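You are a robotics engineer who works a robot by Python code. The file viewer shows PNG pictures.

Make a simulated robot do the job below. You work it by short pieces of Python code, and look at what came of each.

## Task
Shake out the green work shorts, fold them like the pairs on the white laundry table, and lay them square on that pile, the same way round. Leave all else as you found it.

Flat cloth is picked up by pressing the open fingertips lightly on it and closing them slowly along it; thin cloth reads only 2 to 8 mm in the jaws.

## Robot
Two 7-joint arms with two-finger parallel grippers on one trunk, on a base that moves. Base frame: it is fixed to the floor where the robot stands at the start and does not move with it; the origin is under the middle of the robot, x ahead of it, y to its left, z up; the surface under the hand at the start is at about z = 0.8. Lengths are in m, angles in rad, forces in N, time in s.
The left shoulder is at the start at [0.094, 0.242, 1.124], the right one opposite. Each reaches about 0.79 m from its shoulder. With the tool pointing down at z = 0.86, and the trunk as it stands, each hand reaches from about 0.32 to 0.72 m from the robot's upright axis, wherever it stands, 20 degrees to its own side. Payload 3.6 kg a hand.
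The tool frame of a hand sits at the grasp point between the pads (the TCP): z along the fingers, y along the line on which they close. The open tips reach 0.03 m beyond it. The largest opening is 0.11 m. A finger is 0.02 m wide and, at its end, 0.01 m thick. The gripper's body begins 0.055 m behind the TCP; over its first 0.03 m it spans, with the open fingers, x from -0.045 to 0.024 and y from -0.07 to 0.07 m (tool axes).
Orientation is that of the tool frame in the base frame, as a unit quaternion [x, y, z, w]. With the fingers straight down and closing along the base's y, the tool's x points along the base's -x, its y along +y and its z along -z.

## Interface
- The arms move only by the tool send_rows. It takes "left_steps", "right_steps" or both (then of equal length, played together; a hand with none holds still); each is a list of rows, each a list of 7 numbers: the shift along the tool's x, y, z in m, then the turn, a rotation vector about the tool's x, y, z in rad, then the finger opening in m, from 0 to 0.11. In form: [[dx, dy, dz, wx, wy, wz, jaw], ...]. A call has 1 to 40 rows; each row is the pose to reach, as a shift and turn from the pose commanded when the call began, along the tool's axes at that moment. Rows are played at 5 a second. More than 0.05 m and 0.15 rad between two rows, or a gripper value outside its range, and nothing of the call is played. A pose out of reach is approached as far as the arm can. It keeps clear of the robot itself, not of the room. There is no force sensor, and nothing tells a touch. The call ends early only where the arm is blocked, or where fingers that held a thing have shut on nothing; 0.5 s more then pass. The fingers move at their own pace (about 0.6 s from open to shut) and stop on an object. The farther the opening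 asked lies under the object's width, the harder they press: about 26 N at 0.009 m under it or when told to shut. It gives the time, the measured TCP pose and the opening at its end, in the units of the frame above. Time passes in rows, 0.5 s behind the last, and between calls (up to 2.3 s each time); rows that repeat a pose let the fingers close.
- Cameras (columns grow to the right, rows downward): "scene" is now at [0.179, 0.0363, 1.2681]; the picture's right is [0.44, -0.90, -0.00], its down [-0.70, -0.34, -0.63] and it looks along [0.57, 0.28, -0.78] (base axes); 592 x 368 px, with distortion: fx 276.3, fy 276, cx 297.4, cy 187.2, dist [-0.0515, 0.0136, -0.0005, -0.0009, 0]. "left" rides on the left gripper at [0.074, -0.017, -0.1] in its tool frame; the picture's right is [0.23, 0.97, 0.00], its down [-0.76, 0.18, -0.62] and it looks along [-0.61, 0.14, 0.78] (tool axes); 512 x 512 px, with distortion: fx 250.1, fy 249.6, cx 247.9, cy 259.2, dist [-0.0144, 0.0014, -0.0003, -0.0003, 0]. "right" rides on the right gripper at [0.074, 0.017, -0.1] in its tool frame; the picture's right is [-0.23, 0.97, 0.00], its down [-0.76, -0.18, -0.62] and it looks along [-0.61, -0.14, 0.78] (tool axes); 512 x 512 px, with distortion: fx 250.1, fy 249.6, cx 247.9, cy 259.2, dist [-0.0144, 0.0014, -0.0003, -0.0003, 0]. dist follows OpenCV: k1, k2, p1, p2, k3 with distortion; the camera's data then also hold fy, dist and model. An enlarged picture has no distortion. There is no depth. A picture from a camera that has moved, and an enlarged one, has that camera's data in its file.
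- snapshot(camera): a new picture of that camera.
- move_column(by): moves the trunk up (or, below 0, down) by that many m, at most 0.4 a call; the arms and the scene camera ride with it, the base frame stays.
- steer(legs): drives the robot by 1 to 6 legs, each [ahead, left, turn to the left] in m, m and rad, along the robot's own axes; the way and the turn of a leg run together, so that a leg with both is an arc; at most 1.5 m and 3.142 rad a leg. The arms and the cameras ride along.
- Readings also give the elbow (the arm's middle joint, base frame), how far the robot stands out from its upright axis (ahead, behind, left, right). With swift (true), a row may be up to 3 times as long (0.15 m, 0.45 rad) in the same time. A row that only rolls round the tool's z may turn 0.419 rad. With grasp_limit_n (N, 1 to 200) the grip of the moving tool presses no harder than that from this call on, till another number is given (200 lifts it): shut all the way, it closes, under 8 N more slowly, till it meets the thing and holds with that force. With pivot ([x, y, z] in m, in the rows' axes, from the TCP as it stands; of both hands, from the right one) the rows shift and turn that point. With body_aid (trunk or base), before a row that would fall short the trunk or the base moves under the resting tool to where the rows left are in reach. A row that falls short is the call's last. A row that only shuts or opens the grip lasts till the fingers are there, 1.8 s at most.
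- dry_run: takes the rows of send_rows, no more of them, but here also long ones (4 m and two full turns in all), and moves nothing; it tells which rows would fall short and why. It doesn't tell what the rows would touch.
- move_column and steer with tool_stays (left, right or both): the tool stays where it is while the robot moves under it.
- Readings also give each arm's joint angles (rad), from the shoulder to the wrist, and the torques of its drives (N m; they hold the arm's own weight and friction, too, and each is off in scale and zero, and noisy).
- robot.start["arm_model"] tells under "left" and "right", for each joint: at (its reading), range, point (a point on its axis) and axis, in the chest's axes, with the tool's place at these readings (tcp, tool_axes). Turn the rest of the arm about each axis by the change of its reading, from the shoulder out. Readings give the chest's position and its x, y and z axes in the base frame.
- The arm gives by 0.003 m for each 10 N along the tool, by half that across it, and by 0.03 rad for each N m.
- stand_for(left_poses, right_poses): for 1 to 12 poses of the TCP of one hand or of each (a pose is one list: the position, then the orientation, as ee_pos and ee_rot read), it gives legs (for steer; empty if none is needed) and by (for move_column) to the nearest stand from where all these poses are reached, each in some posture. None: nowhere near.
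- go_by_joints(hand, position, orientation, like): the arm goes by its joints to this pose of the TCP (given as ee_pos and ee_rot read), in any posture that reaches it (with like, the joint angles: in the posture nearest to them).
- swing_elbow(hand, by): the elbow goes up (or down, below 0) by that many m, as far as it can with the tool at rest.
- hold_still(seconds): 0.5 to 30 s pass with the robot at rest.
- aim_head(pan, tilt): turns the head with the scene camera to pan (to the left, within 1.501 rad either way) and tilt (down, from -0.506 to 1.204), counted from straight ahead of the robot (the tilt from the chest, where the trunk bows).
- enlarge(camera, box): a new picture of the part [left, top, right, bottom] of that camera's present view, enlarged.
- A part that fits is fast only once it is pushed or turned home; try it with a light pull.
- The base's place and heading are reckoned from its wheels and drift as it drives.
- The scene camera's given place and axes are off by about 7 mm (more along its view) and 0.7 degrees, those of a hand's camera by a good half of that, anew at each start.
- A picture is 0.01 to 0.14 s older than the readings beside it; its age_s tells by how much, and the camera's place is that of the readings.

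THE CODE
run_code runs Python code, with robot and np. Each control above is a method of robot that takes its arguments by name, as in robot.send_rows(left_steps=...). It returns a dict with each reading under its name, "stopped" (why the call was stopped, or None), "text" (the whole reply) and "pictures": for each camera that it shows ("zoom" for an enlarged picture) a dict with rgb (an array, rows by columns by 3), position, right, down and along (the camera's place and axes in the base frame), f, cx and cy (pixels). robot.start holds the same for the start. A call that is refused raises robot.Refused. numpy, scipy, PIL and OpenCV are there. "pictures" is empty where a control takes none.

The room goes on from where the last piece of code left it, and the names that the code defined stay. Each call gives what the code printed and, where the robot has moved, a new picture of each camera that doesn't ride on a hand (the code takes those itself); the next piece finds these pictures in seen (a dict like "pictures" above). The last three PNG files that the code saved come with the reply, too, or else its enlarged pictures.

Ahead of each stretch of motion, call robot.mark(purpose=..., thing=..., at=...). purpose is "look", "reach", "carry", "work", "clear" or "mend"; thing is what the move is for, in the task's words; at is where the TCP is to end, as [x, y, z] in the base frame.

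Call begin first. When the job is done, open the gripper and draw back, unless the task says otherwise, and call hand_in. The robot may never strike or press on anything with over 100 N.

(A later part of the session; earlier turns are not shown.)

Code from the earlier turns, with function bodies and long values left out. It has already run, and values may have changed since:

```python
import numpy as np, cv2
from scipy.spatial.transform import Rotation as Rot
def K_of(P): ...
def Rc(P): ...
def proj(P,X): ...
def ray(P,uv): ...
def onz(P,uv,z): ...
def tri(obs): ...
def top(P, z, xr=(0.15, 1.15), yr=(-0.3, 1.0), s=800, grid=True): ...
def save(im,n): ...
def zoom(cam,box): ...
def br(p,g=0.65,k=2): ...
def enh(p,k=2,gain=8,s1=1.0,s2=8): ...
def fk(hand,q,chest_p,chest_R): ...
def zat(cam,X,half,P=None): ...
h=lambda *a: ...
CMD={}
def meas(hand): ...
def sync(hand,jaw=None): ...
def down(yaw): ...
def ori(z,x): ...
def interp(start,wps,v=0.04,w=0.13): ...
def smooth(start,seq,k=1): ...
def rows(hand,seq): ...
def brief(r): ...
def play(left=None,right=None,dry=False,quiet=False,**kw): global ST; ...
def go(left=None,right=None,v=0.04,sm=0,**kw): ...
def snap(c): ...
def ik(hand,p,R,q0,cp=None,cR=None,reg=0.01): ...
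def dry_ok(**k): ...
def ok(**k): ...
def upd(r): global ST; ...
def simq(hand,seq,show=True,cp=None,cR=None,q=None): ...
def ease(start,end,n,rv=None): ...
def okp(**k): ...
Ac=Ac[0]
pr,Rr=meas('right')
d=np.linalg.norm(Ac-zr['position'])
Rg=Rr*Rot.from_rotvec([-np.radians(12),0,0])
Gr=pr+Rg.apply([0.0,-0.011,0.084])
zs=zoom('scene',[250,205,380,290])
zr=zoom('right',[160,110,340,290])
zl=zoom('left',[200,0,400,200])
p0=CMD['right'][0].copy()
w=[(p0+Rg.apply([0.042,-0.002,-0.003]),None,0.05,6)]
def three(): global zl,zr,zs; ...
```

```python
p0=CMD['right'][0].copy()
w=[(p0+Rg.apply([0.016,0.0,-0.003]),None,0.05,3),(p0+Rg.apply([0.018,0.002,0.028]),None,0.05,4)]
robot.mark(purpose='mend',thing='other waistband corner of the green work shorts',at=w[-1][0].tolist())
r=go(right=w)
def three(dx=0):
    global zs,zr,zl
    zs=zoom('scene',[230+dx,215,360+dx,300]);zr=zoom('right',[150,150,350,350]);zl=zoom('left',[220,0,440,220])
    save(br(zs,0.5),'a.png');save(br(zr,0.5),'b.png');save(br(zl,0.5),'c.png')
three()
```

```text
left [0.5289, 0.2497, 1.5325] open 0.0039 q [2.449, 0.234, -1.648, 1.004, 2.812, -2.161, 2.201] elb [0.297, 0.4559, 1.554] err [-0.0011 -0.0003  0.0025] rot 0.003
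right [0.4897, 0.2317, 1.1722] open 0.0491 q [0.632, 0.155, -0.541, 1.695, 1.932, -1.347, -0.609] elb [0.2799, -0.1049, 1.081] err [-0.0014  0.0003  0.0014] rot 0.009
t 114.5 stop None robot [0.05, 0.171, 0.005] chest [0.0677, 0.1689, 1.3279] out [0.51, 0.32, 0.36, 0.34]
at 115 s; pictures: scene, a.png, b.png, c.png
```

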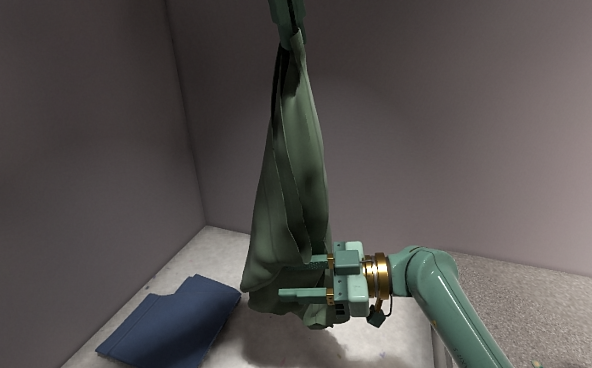

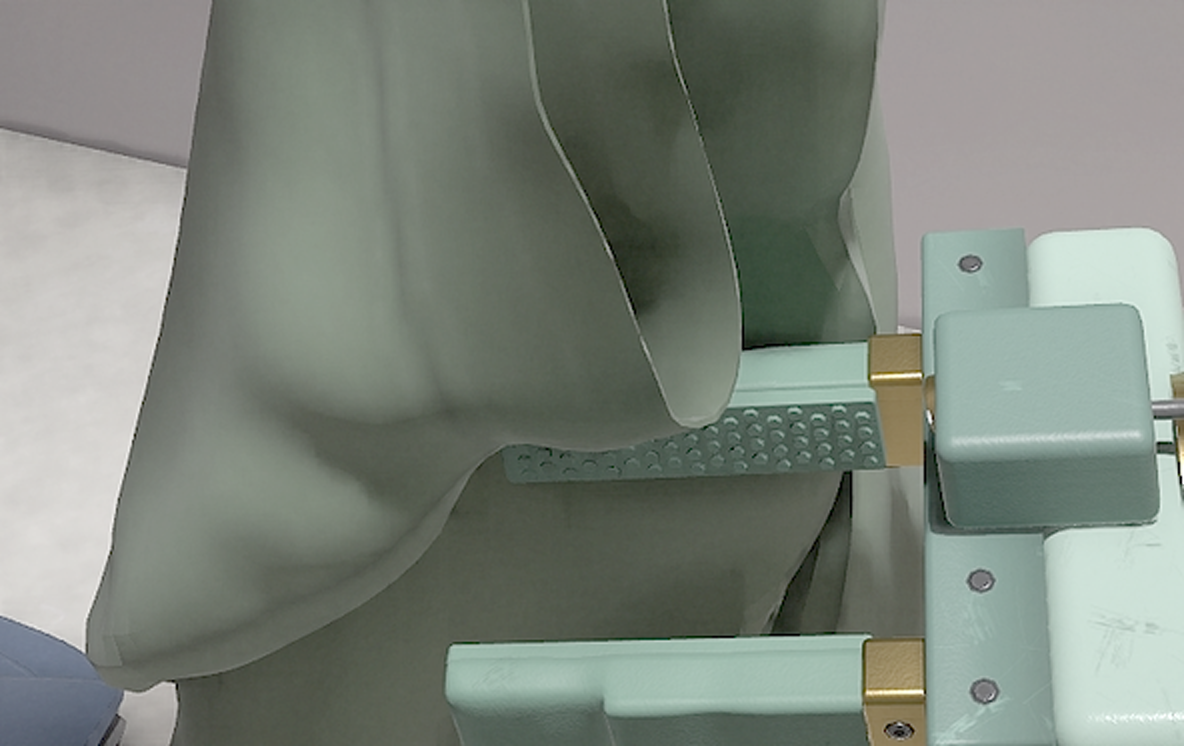

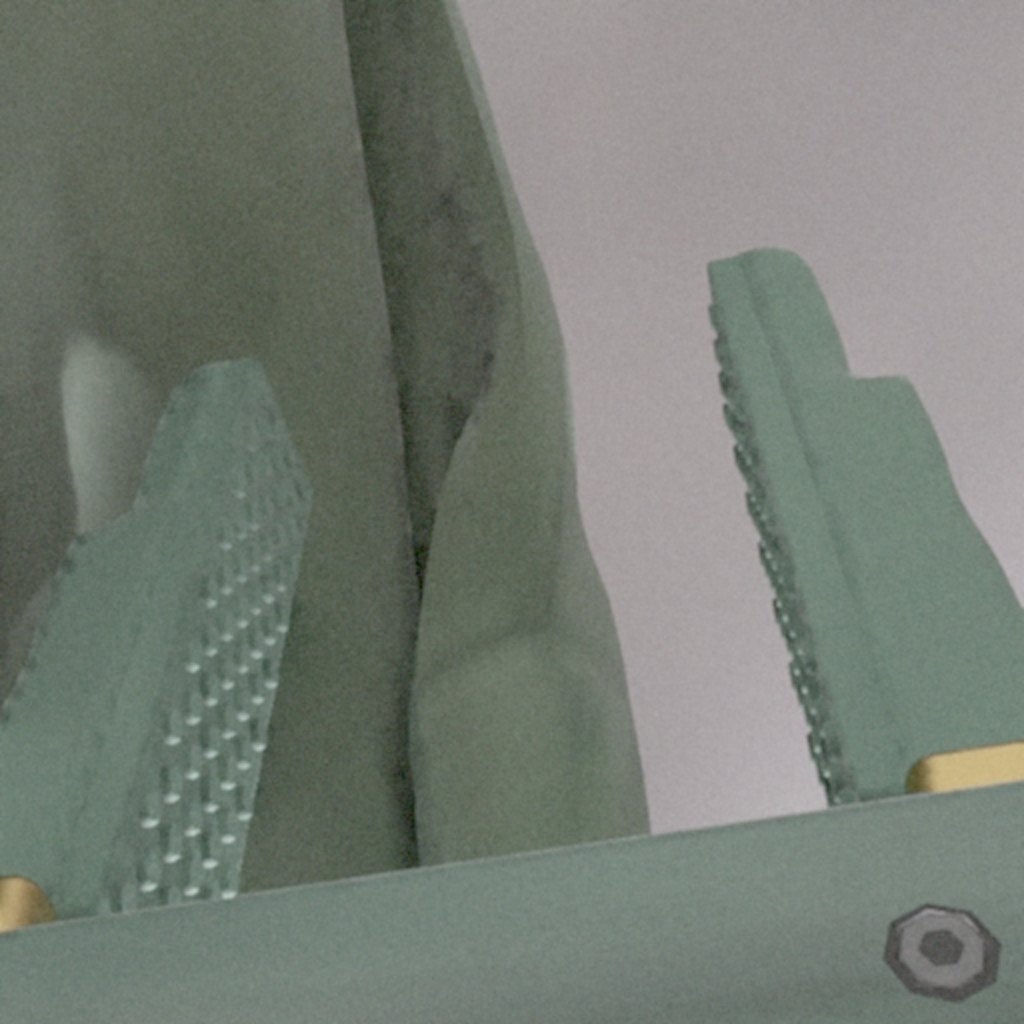

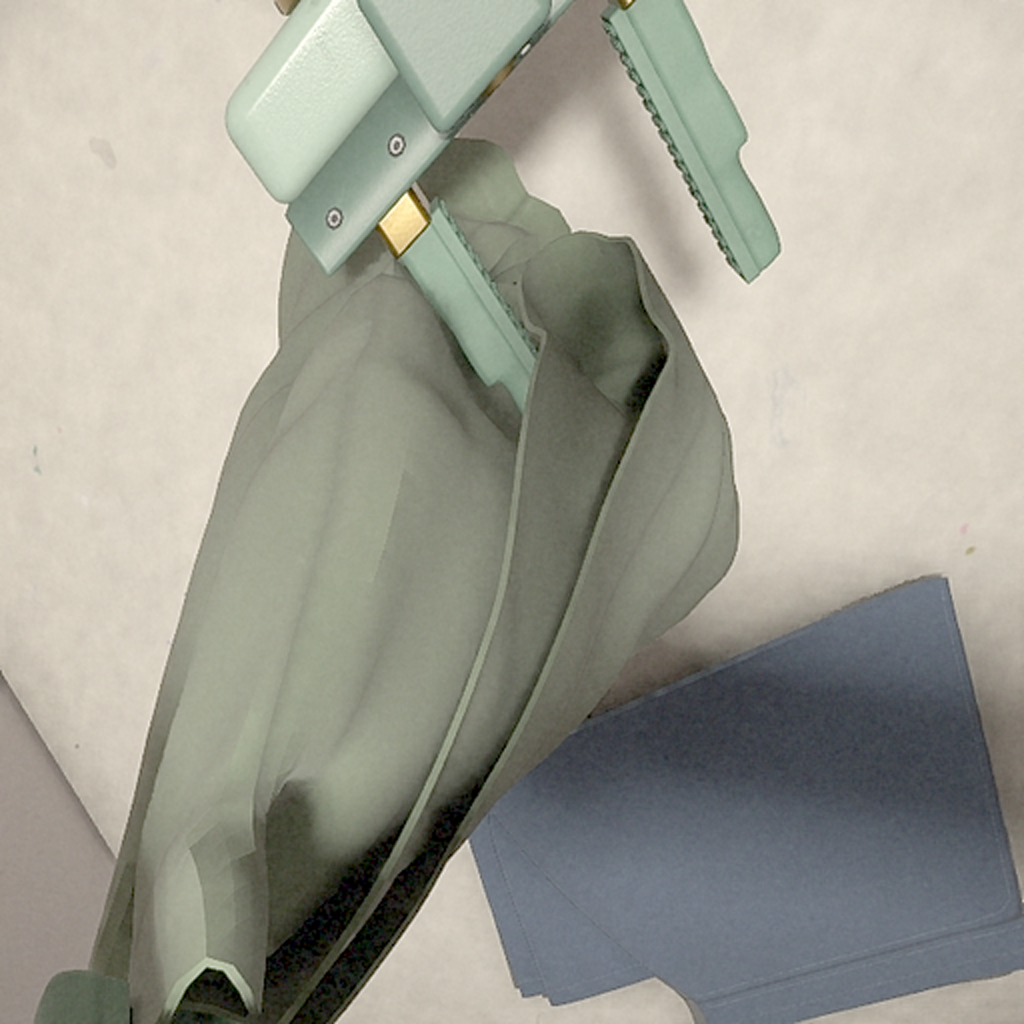

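```python
Ac=tri([(zs,h(682,425)),(zl,h(628,240))]);print(Ac);Ac=Ac[0]
pr,Rr=meas('right');c=Rr.inv().apply(Ac-pr);print(c)
dx=c[0]-0.025;dz=np.clip(c[2]+0.008,-0.012,0.005)
p0=CMD['right'][0].copy()
w=[(p0+Rg.apply([dx,0.001,dz]),None,0.05,6)]
robot.mark(purpose='reach',thing='other waistband corner of the green work shorts',at=w[-1][0].tolist())
r=go(right=w);three(10)
```

```text
(array([0.47959673, 0.22258995, 1.21306431]), [array([-10.5,  -0.9]), array([-4. , -6.2])])
[-0.03976465  0.00626741 -0.01531185]
left [0.5289, 0.2497, 1.5325] open 0.0039 q [2.45, 0.232, -1.648, 1.002, 2.812, -2.162, 2.201] elb [0.297, 0.4559, 1.554] err [-0.0011 -0.0003  0.0025] rot 0.003
right [0.4815, 0.234, 1.2366] open 0.0491 q [0.744, 0.166, -0.548, 1.792, 1.915, -1.354, -0.398] elb [0.3059, -0.1081, 1.1041] err [-0.0017 -0.0008  0.0012] rot 0.007
t 116.4 stop None robot [0.05, 0.171, 0.005] chest [0.0677, 0.1689, 1.3274] out [0.51, 0.32, 0.36, 0.34]
at 117 s; pictures: scene, a.png, b.png, c.png
```

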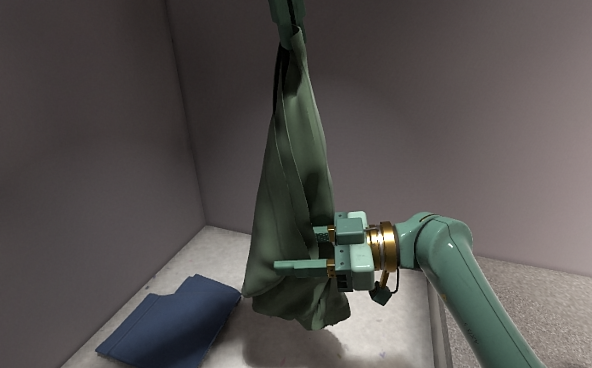

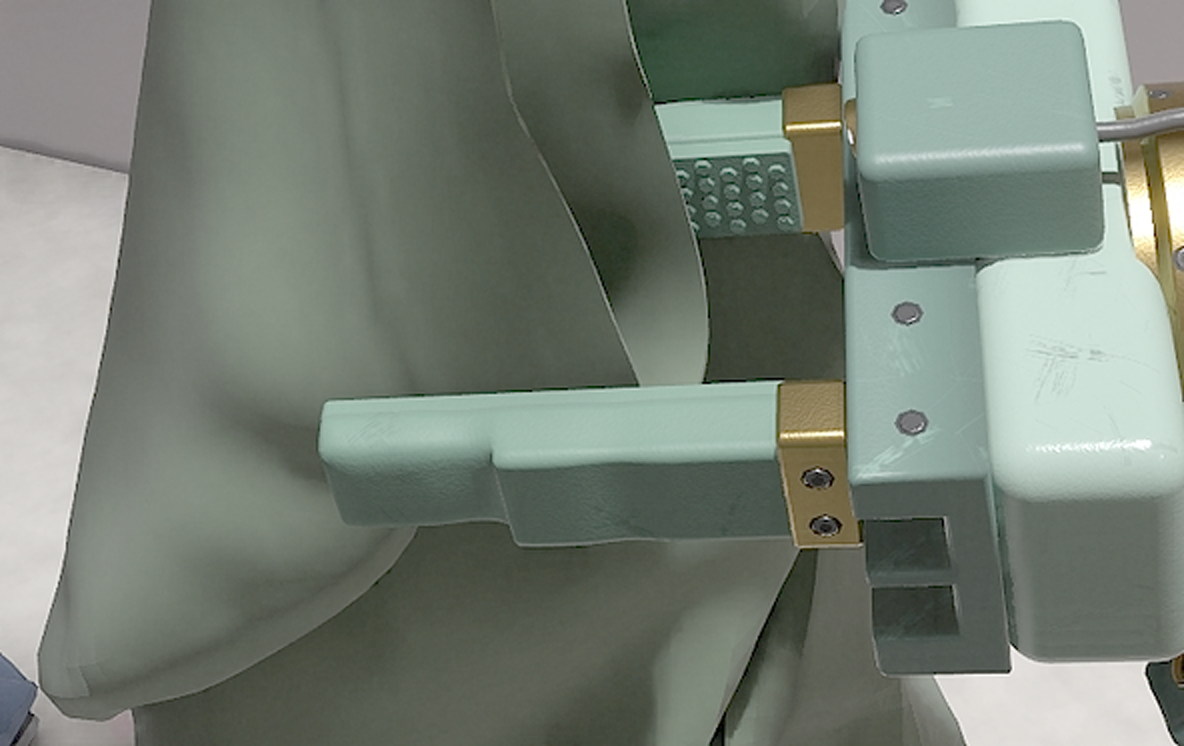

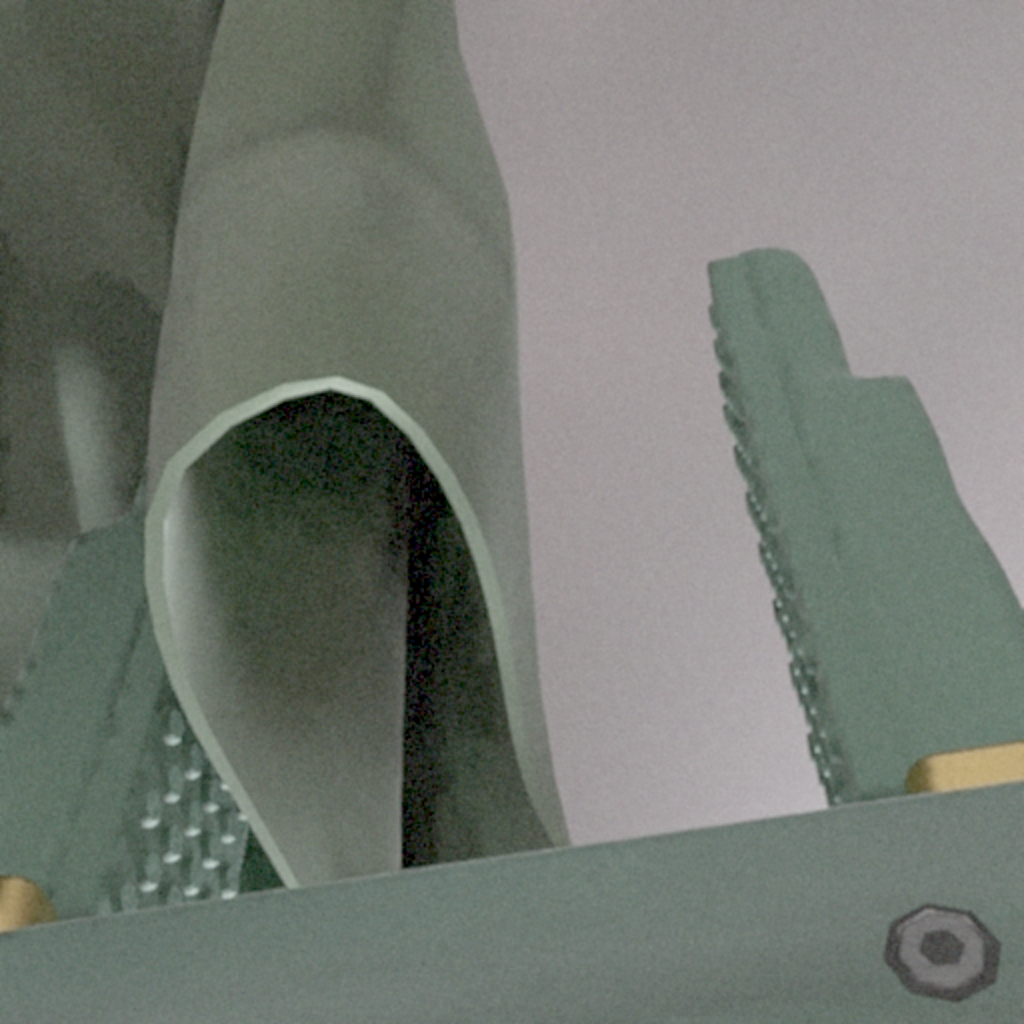

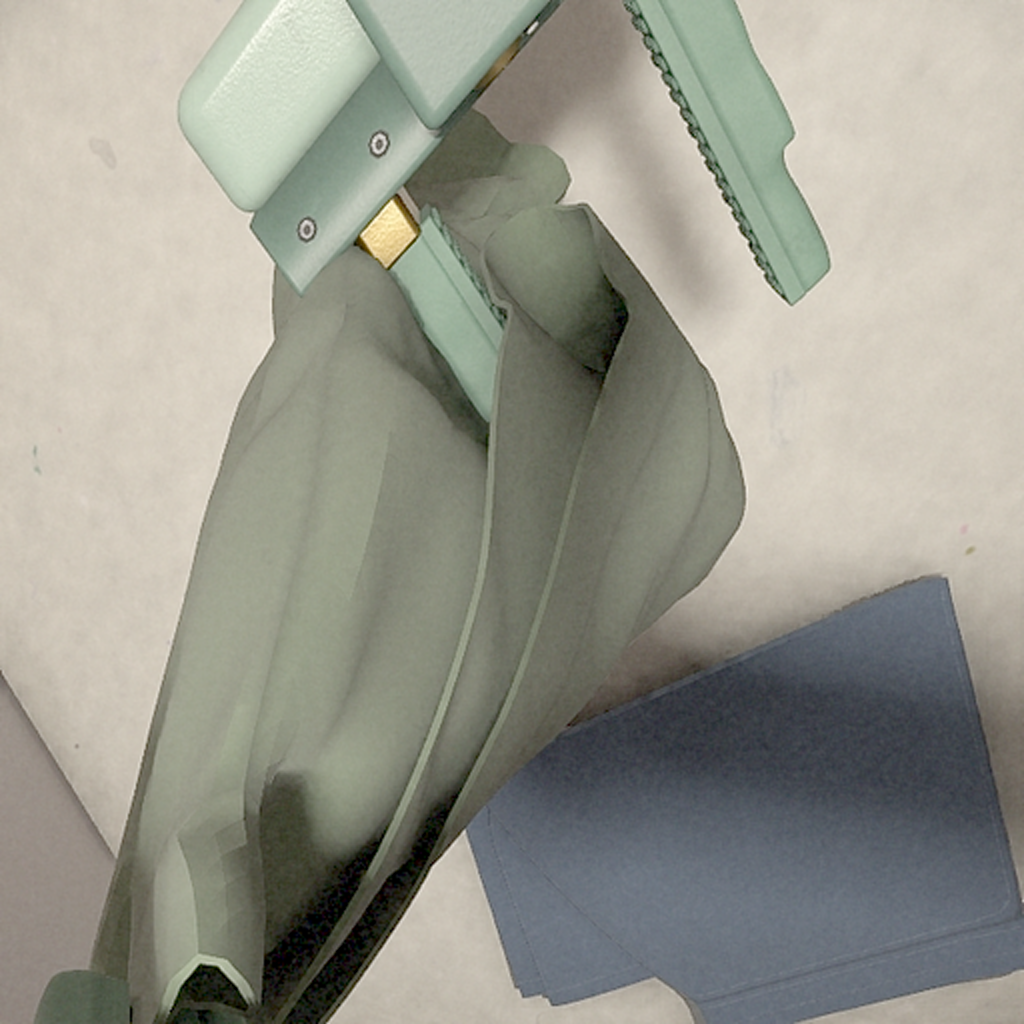

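```python
p0=CMD['right'][0].copy()
w=[(p0+Rg.apply([0,0.004,-0.02]),None,0.048,2),(None,None,0.0,4),(None,None,0.0,1)]
robot.mark(purpose='reach',thing='other waistband corner of the green work shorts',at=w[0][0].tolist())
r=go(right=w);three(15)
print(np.linalg.norm(meas('left')[0]-meas('right')[0]))
```

```text
left [0.529, 0.2497, 1.5325] open 0.0039 q [2.45, 0.232, -1.648, 1.002, 2.813, -2.162, 2.201] elb [0.297, 0.4559, 1.554] err [-0.001  -0.0003  0.0025] rot 0.003
right [0.4784, 0.2142, 1.2398] open 0.0037 q [0.733, 0.216, -0.525, 1.834, 1.958, -1.363, -0.394] elb [0.302, -0.1239, 1.1041] err [-0.0013 -0.0007  0.0015] rot 0.009
t 123.8 stop None robot [0.05, 0.171, 0.005] chest [0.0678, 0.1689, 1.3274] out [0.51, 0.32, 0.36, 0.36]
0.2991553108336871
at 124 s; pictures: scene, a.png, b.png, c.png
```

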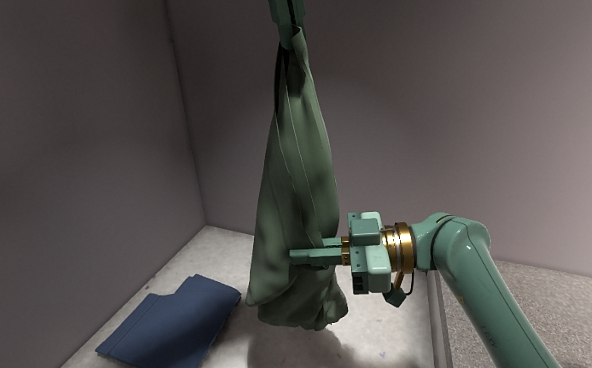

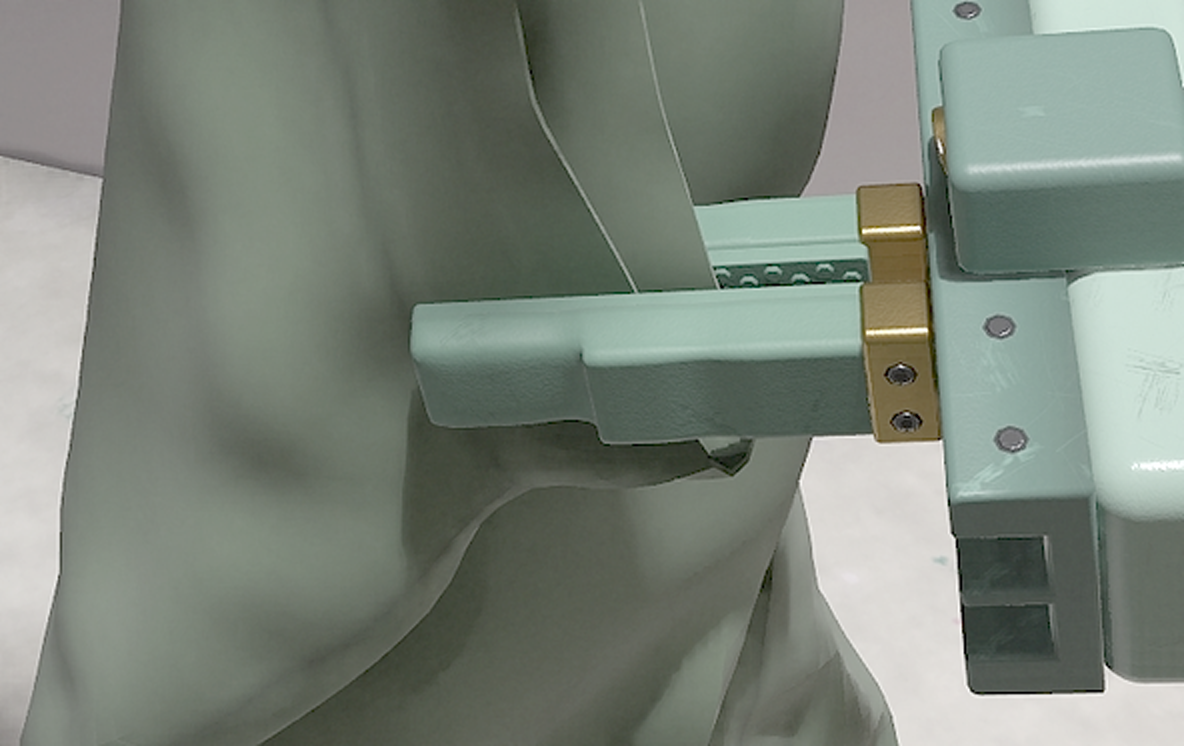

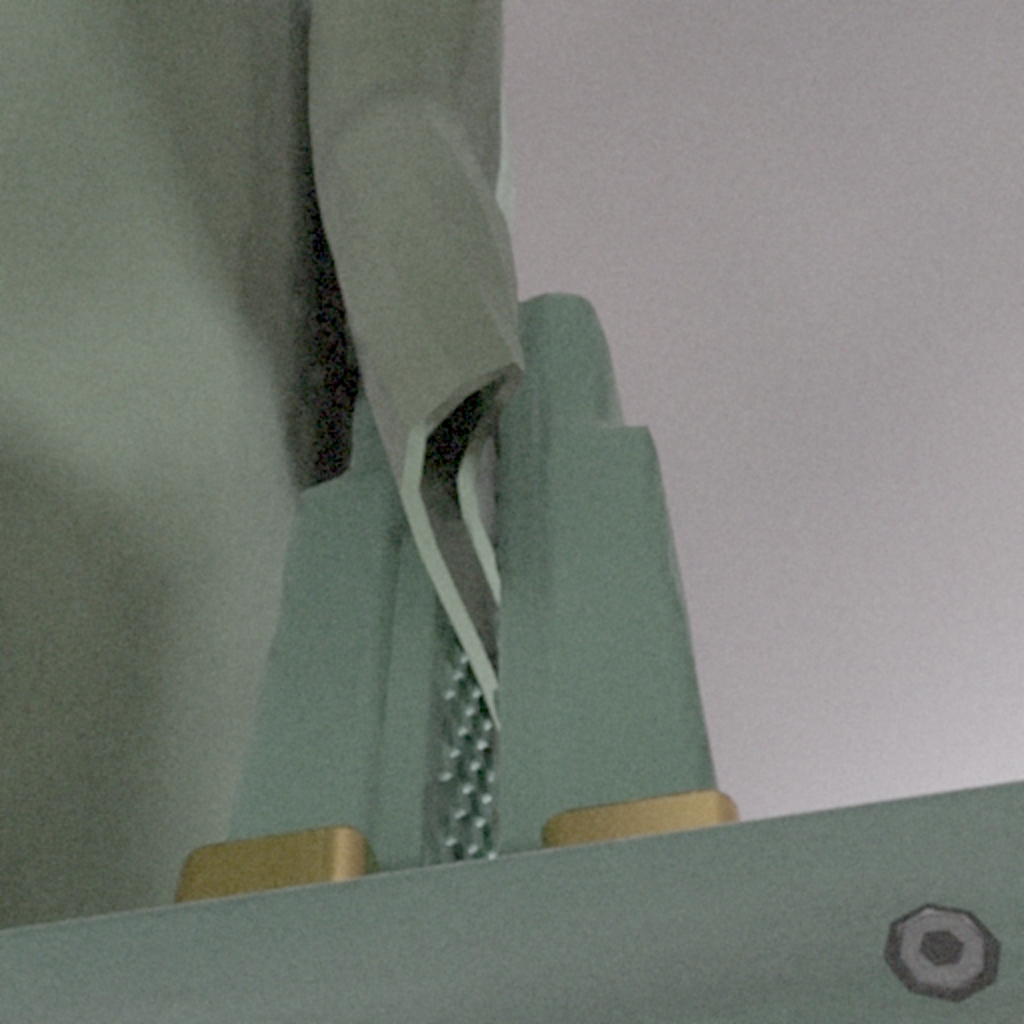

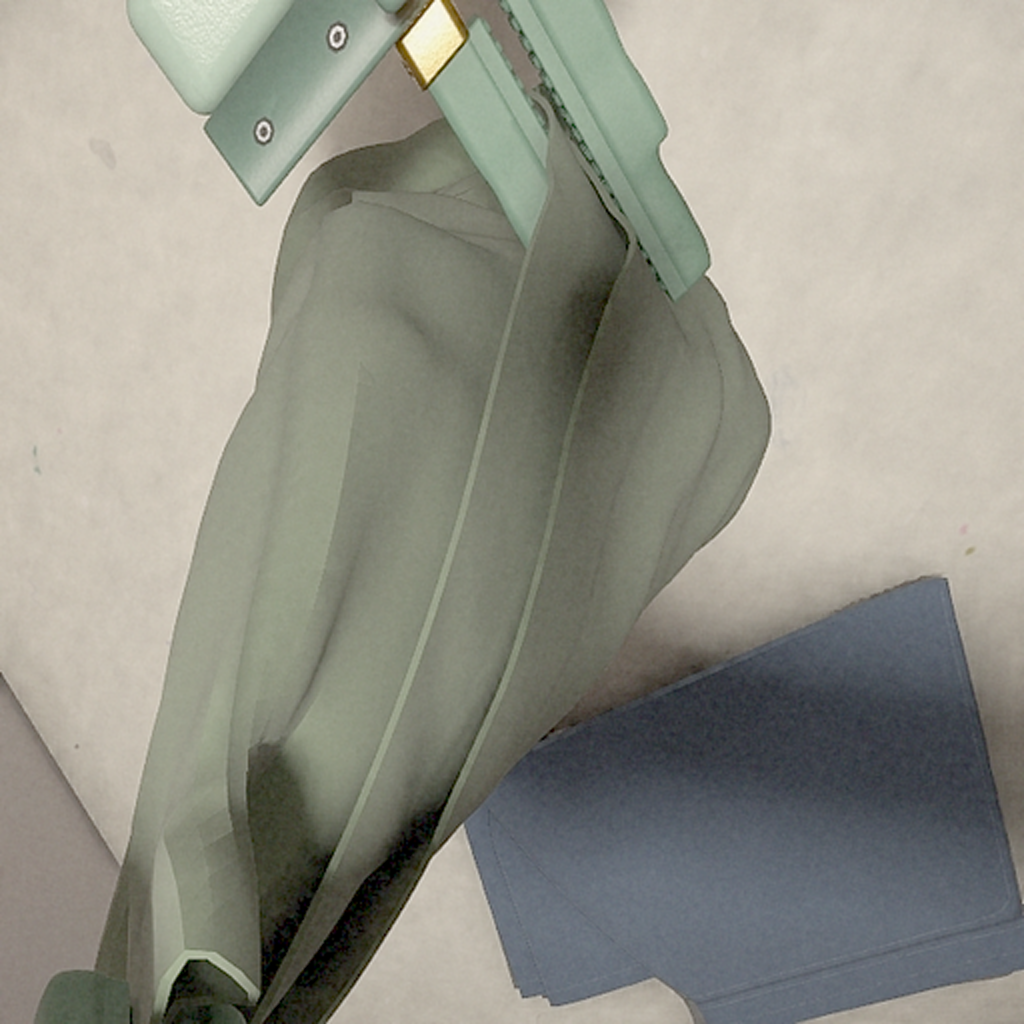

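```python
a=np.radians(65)
RLs=ori([np.cos(a),0,-np.sin(a)],[0,1,0]);RRs=ori([np.cos(a),0,-np.sin(a)],[0,-1,0])
n=26
sl=ease(CMD['left'],([0.52,0.39,1.44],RLs,None),n);sr=ease(CMD['right'],([0.52,0.09,1.44],RRs,None),n)
# keep the band's length between the hands
for i in range(n):
    d=sl[i][0]-sr[i][0];L_=np.linalg.norm(d);sr[i]=(sl[i][0]-d/L_*max(L_,0.285),sr[i][1],sr[i][2])
print([round(np.linalg.norm(a_[0]-b_[0]),3) for a_,b_ in zip(sl,sr)])
print((CMD['left'][1].inv()*RLs).as_rotvec(),(CMD['right'][1].inv()*RRs).as_rotvec())
simq('left',sl[::2]);simq('right',sr[::2])
if okp(left=sl,right=sr):
    robot.mark(purpose='work',thing='green work shorts',at=[0.52,0.09,1.44])
    r=play(left=sl,right=sr)
    save(br(snap('scene')),'a.png');save(np.hstack([br(snap('left'),0.55,1.5),br(snap('right'),0.55,1.5)]),'b.png')
```

```text
[np.float64(0.297), np.float64(0.294), np.float64(0.29), np.float64(0.285), np.float64(0.285), np.float64(0.285), np.float64(0.285), np.float64(0.285), np.float64(0.285), np.float64(0.285), np.float64(0.285), np.float64(0.285), np.float64(0.285), np.float64(0.285), np.float64(0.285), np.float64(0.285), np.float64(0.285), np.float64(0.285), np.float64(0.285), np.float64(0.285), np.float64(0.285), np.float64(0.285), np.float64(0.292), np.float64(0.296), np.float64(0.299), np.float64(0.3)]
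[-0.21237246 -0.01179386  2.19331556] [ 0.30723481  1.39910526 -0.19517474]
left q [ 1.93  0.64 -1.03  1.62  2.71 -2.78  0.59] worst 0.0 elbow min [0.3  0.46 1.42] max [0.33 0.58 1.55]
right q [ 2.1   0.34 -1.28  1.49  2.5  -2.4   0.5 ] worst 0.0 elbow min [ 0.3  -0.22  1.1 ] max [ 0.37 -0.12  1.47]
every row is in reach
left [0.5177, 0.3875, 1.4435] open 0.0041 q [2.105, 0.703, -1.274, 1.623, 2.55, -2.398, 0.269] elb [0.3069, 0.592, 1.453] err [-0.0023 -0.0025  0.0035] rot 0.02
right [0.5173, 0.0909, 1.4406] open 0.0037 q [2.11, 0.351, -1.283, 1.504, 2.499, -2.388, 0.503] elb [0.352, -0.1521, 1.4761] err [-0.0027  0.0009  0.0006] rot 0.009
t 132.2 stop None robot [0.05, 0.171, 0.005] chest [0.0678, 0.1691, 1.3276] out [0.5, 0.32, 0.5, 0.4]
at 133 s; pictures: scene, a.png, b.png
```

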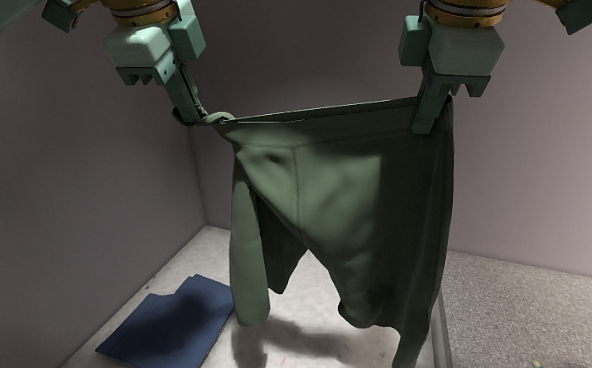

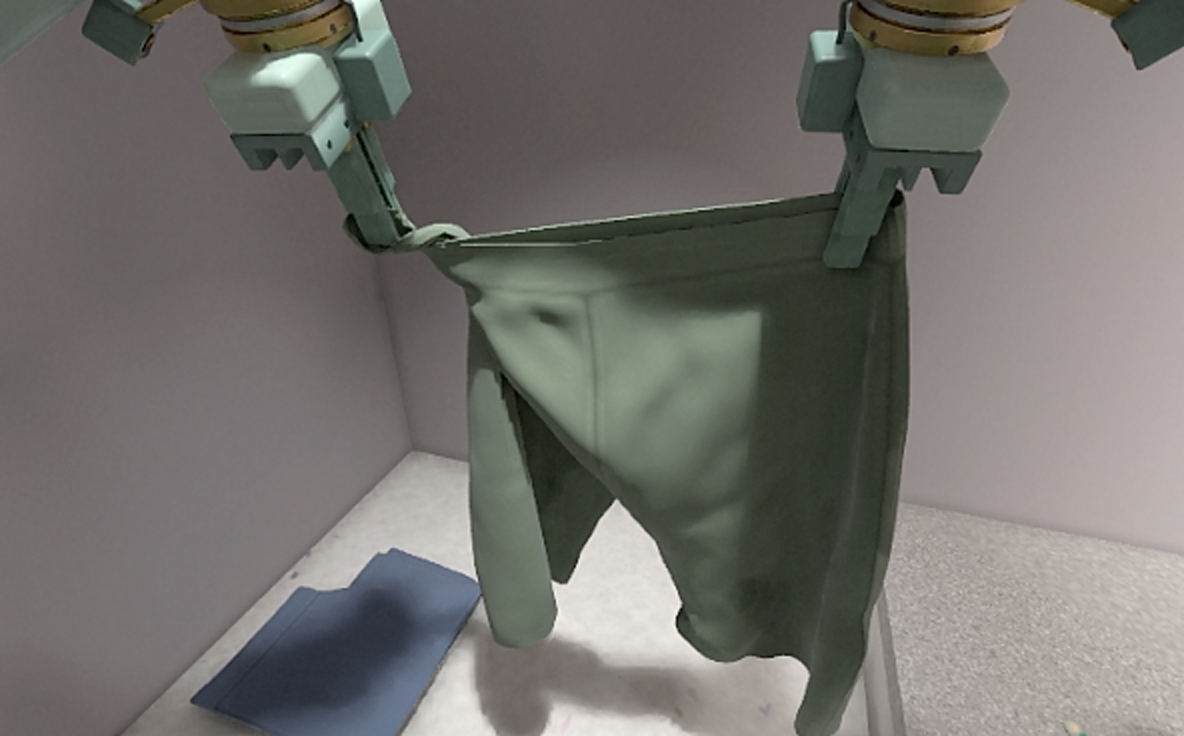

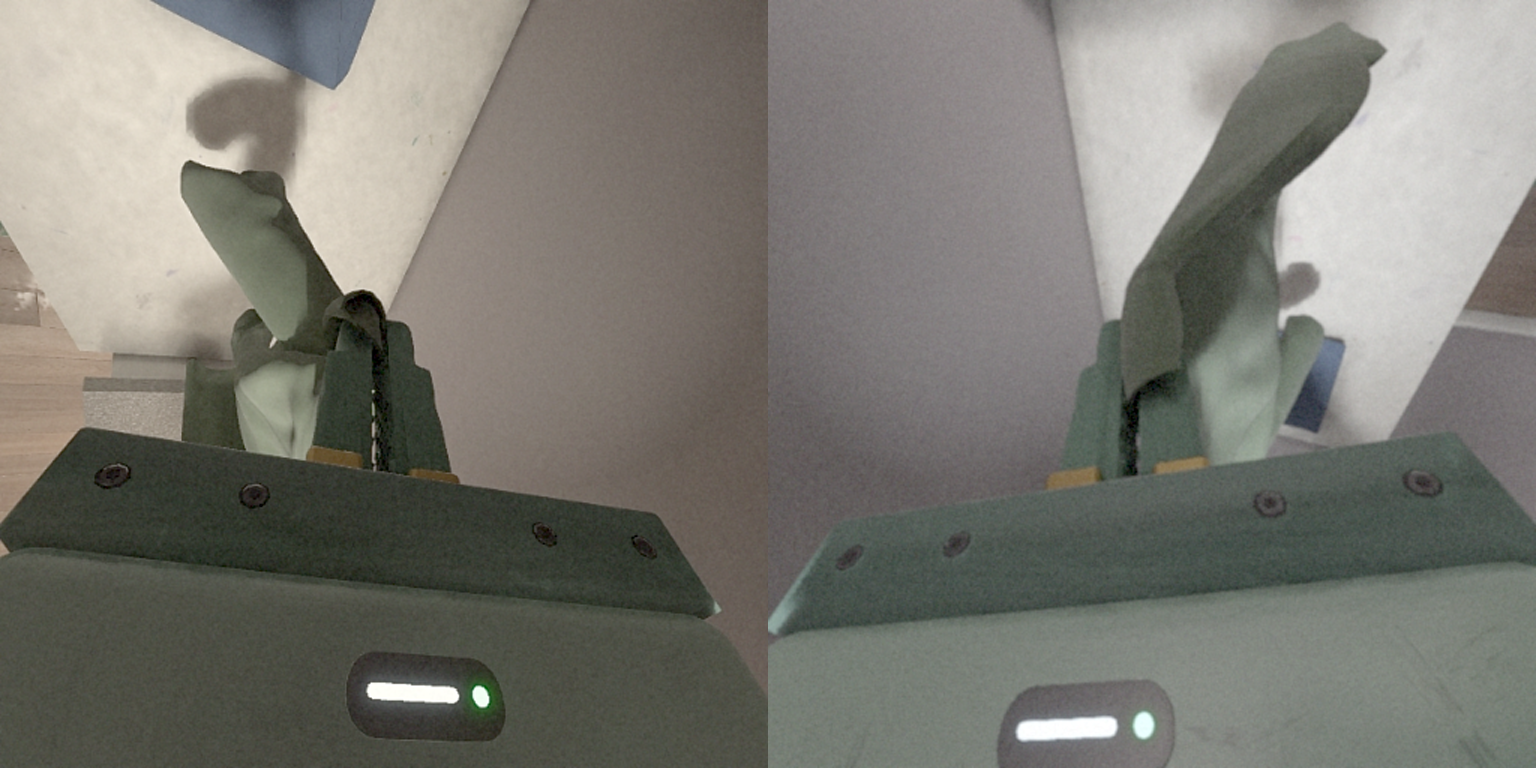

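```python
save(br(zoom('scene',[155,85,285,165]),0.55),'c.png')
n=18
RLg=ori([0.25,-0.96,0.0],[0,0,-1])
sr=ease(CMD['right'],([0.53,0.17,1.55],None,None),n);sl=ease(CMD['left'],([0.525,0.245,1.275],RLg,None),n)
for i in range(n):
    d=sl[i][0]-sr[i][0];L_=np.linalg.norm(d);sl[i]=(sr[i][0]+d/L_*max(L_,0.275),sl[i][1],sl[i][2])
print([round(float(np.linalg.norm(a_[0]-b_[0])),3) for a_,b_ in zip(sl,sr)])
simq('left',sl[::2]);simq('right',sr[::2])
if okp(left=sl,right=sr):
    robot.mark(purpose='mend',thing='twisted waistband corner of the green work shorts',at=[0.525,0.245,1.275])
    r=play(left=sl,right=sr)
    save(br(snap('scene')),'a.png');save(np.hstack([br(snap('left'),0.55,1.5),br(snap('right'),0.55,1.5)]),'b.png')
```

```text
[0.298, 0.293, 0.286, 0.276, 0.275, 0.275, 0.275, 0.275, 0.275, 0.275, 0.275, 0.275, 0.275, 0.275, 0.275, 0.279, 0.284, 0.285]
left q [ 0.77  0.66 -0.57  1.91  2.13 -0.87 -0.52] worst 0.0 elbow min [0.27 0.59 1.15] max [0.31 0.65 1.45]
right q [ 2.35 -0.12 -1.27  0.65  2.58 -2.57  0.29] worst 0.0 elbow min [ 0.31 -0.15  1.48] max [ 0.35 -0.01  1.54]
every row is in reach
left [0.5243, 0.2447, 1.2782] open 0.004 q [0.749, 0.632, -0.536, 1.918, 2.115, -0.878, -0.504] elb [0.271, 0.5839, 1.1438] err [-0.0007 -0.0003  0.0032] rot 0.008
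right [0.5286, 0.168, 1.5495] open 0.0038 q [2.349, -0.106, -1.269, 0.684, 2.587, -2.567, 0.302] elb [0.312, -0.01, 1.5381] err [-0.0014 -0.002  -0.0005] rot 0.004
t 140.2 stop None robot [0.05, 0.171, 0.005] chest [0.0678, 0.1689, 1.3278] out [0.51, 0.32, 0.49, 0.3]
at 141 s; pictures: scene, c.png, a.png, b.png
```

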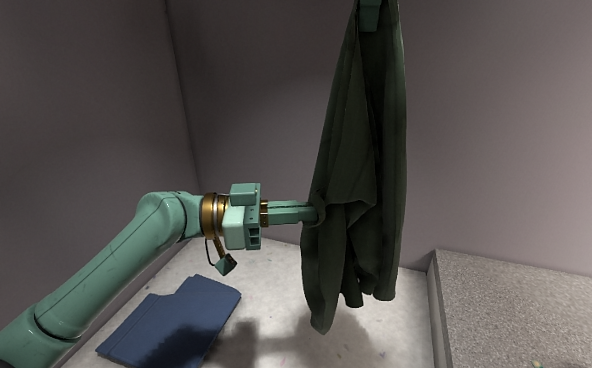

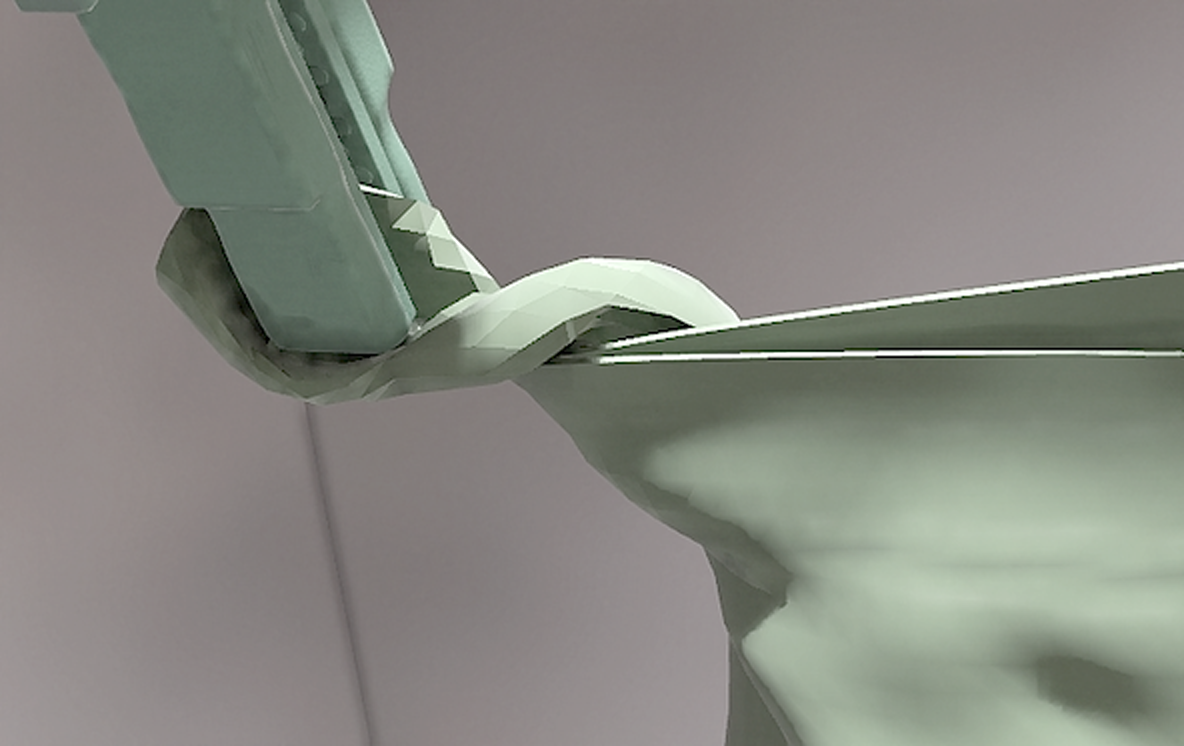

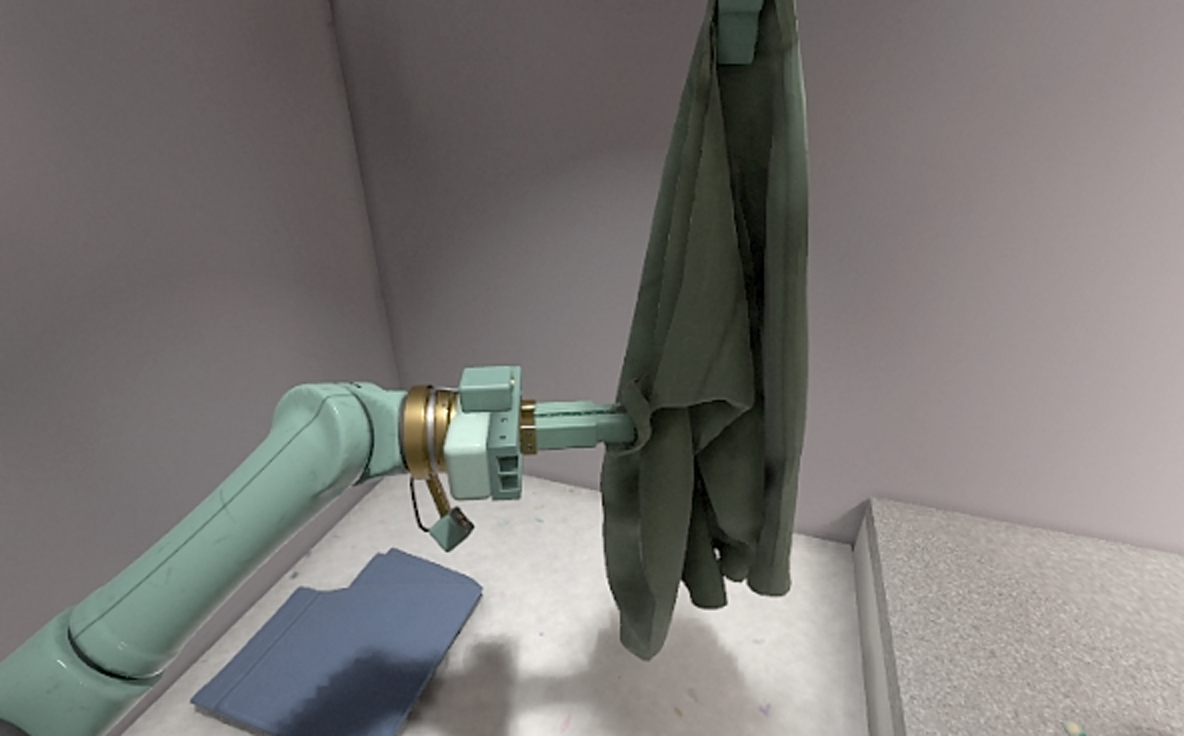

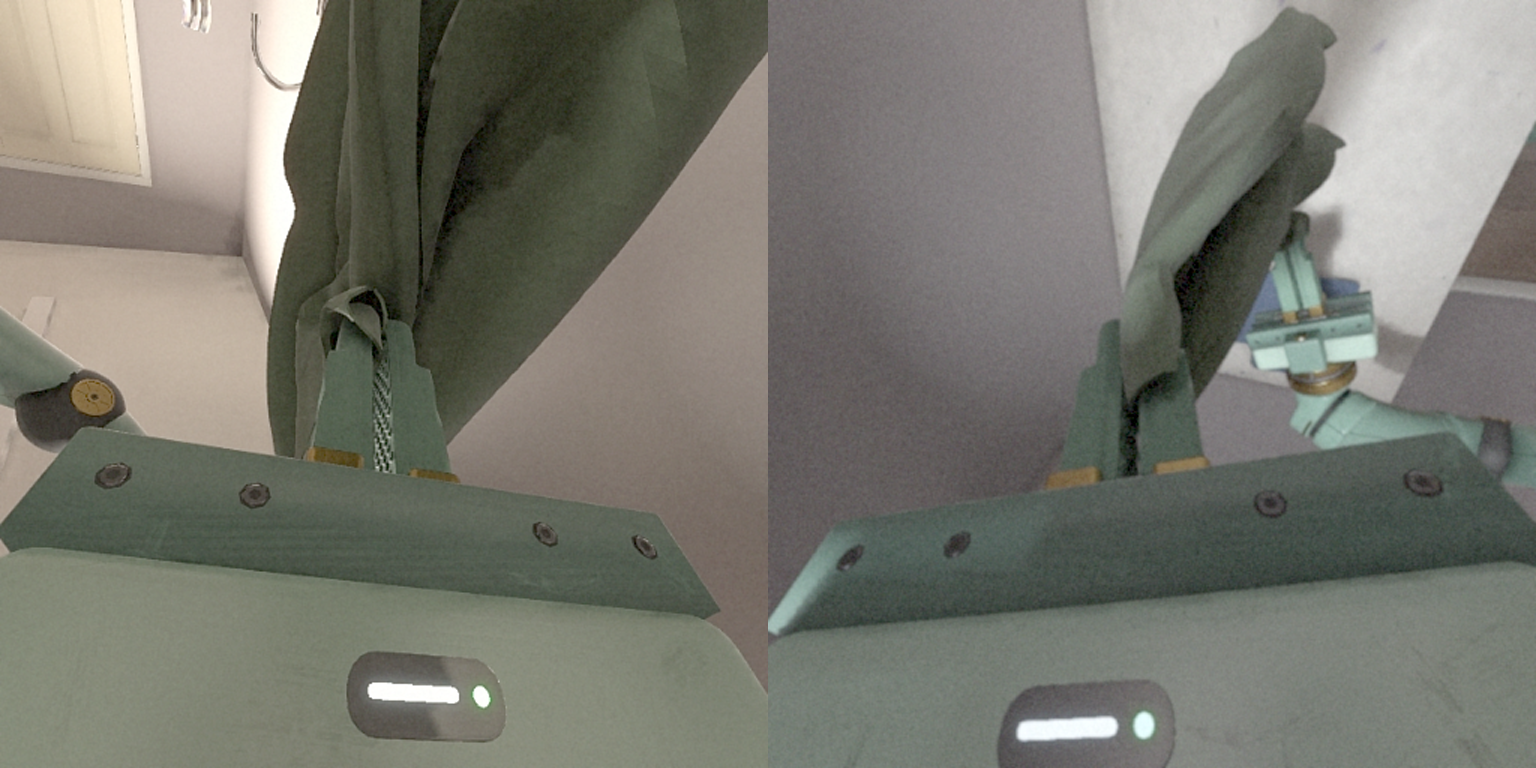

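```python
w=[(None,None,0.05,2),([0.50,0.35,1.21],None,0.06,4)]
robot.mark(purpose='mend',thing='twisted waistband corner of the green work shorts',at=w[-1][0])
r=go(left=w)
r=robot.hold_still(seconds=2)
save(br(snap('scene'),0.5),'a.png');save(br(snap('left'),0.5),'b.png');save(br(snap('right'),0.5),'c.png')
```

```text
left [0.4985, 0.3499, 1.2121] open 0.0601 q [0.408, 0.787, -0.262, 1.883, 2.484, -1.098, -0.812] elb [0.189, 0.6269, 1.125] err [-0.0015 -0.0001  0.0021] rot 0.003
right [0.5281, 0.1679, 1.5506] open 0.0037 q [2.351, -0.108, -1.269, 0.681, 2.588, -2.569, 0.3] elb [0.3109, -0.0099, 1.5379] err [-0.0019 -0.0021  0.0006] rot 0.006
t 142.9 stop None robot [0.05, 0.171, 0.005] chest [0.0677, 0.1691, 1.3278] out [0.51, 0.32, 0.54, 0.3]
at 147 s; pictures: scene, a.png, b.png, c.png
```

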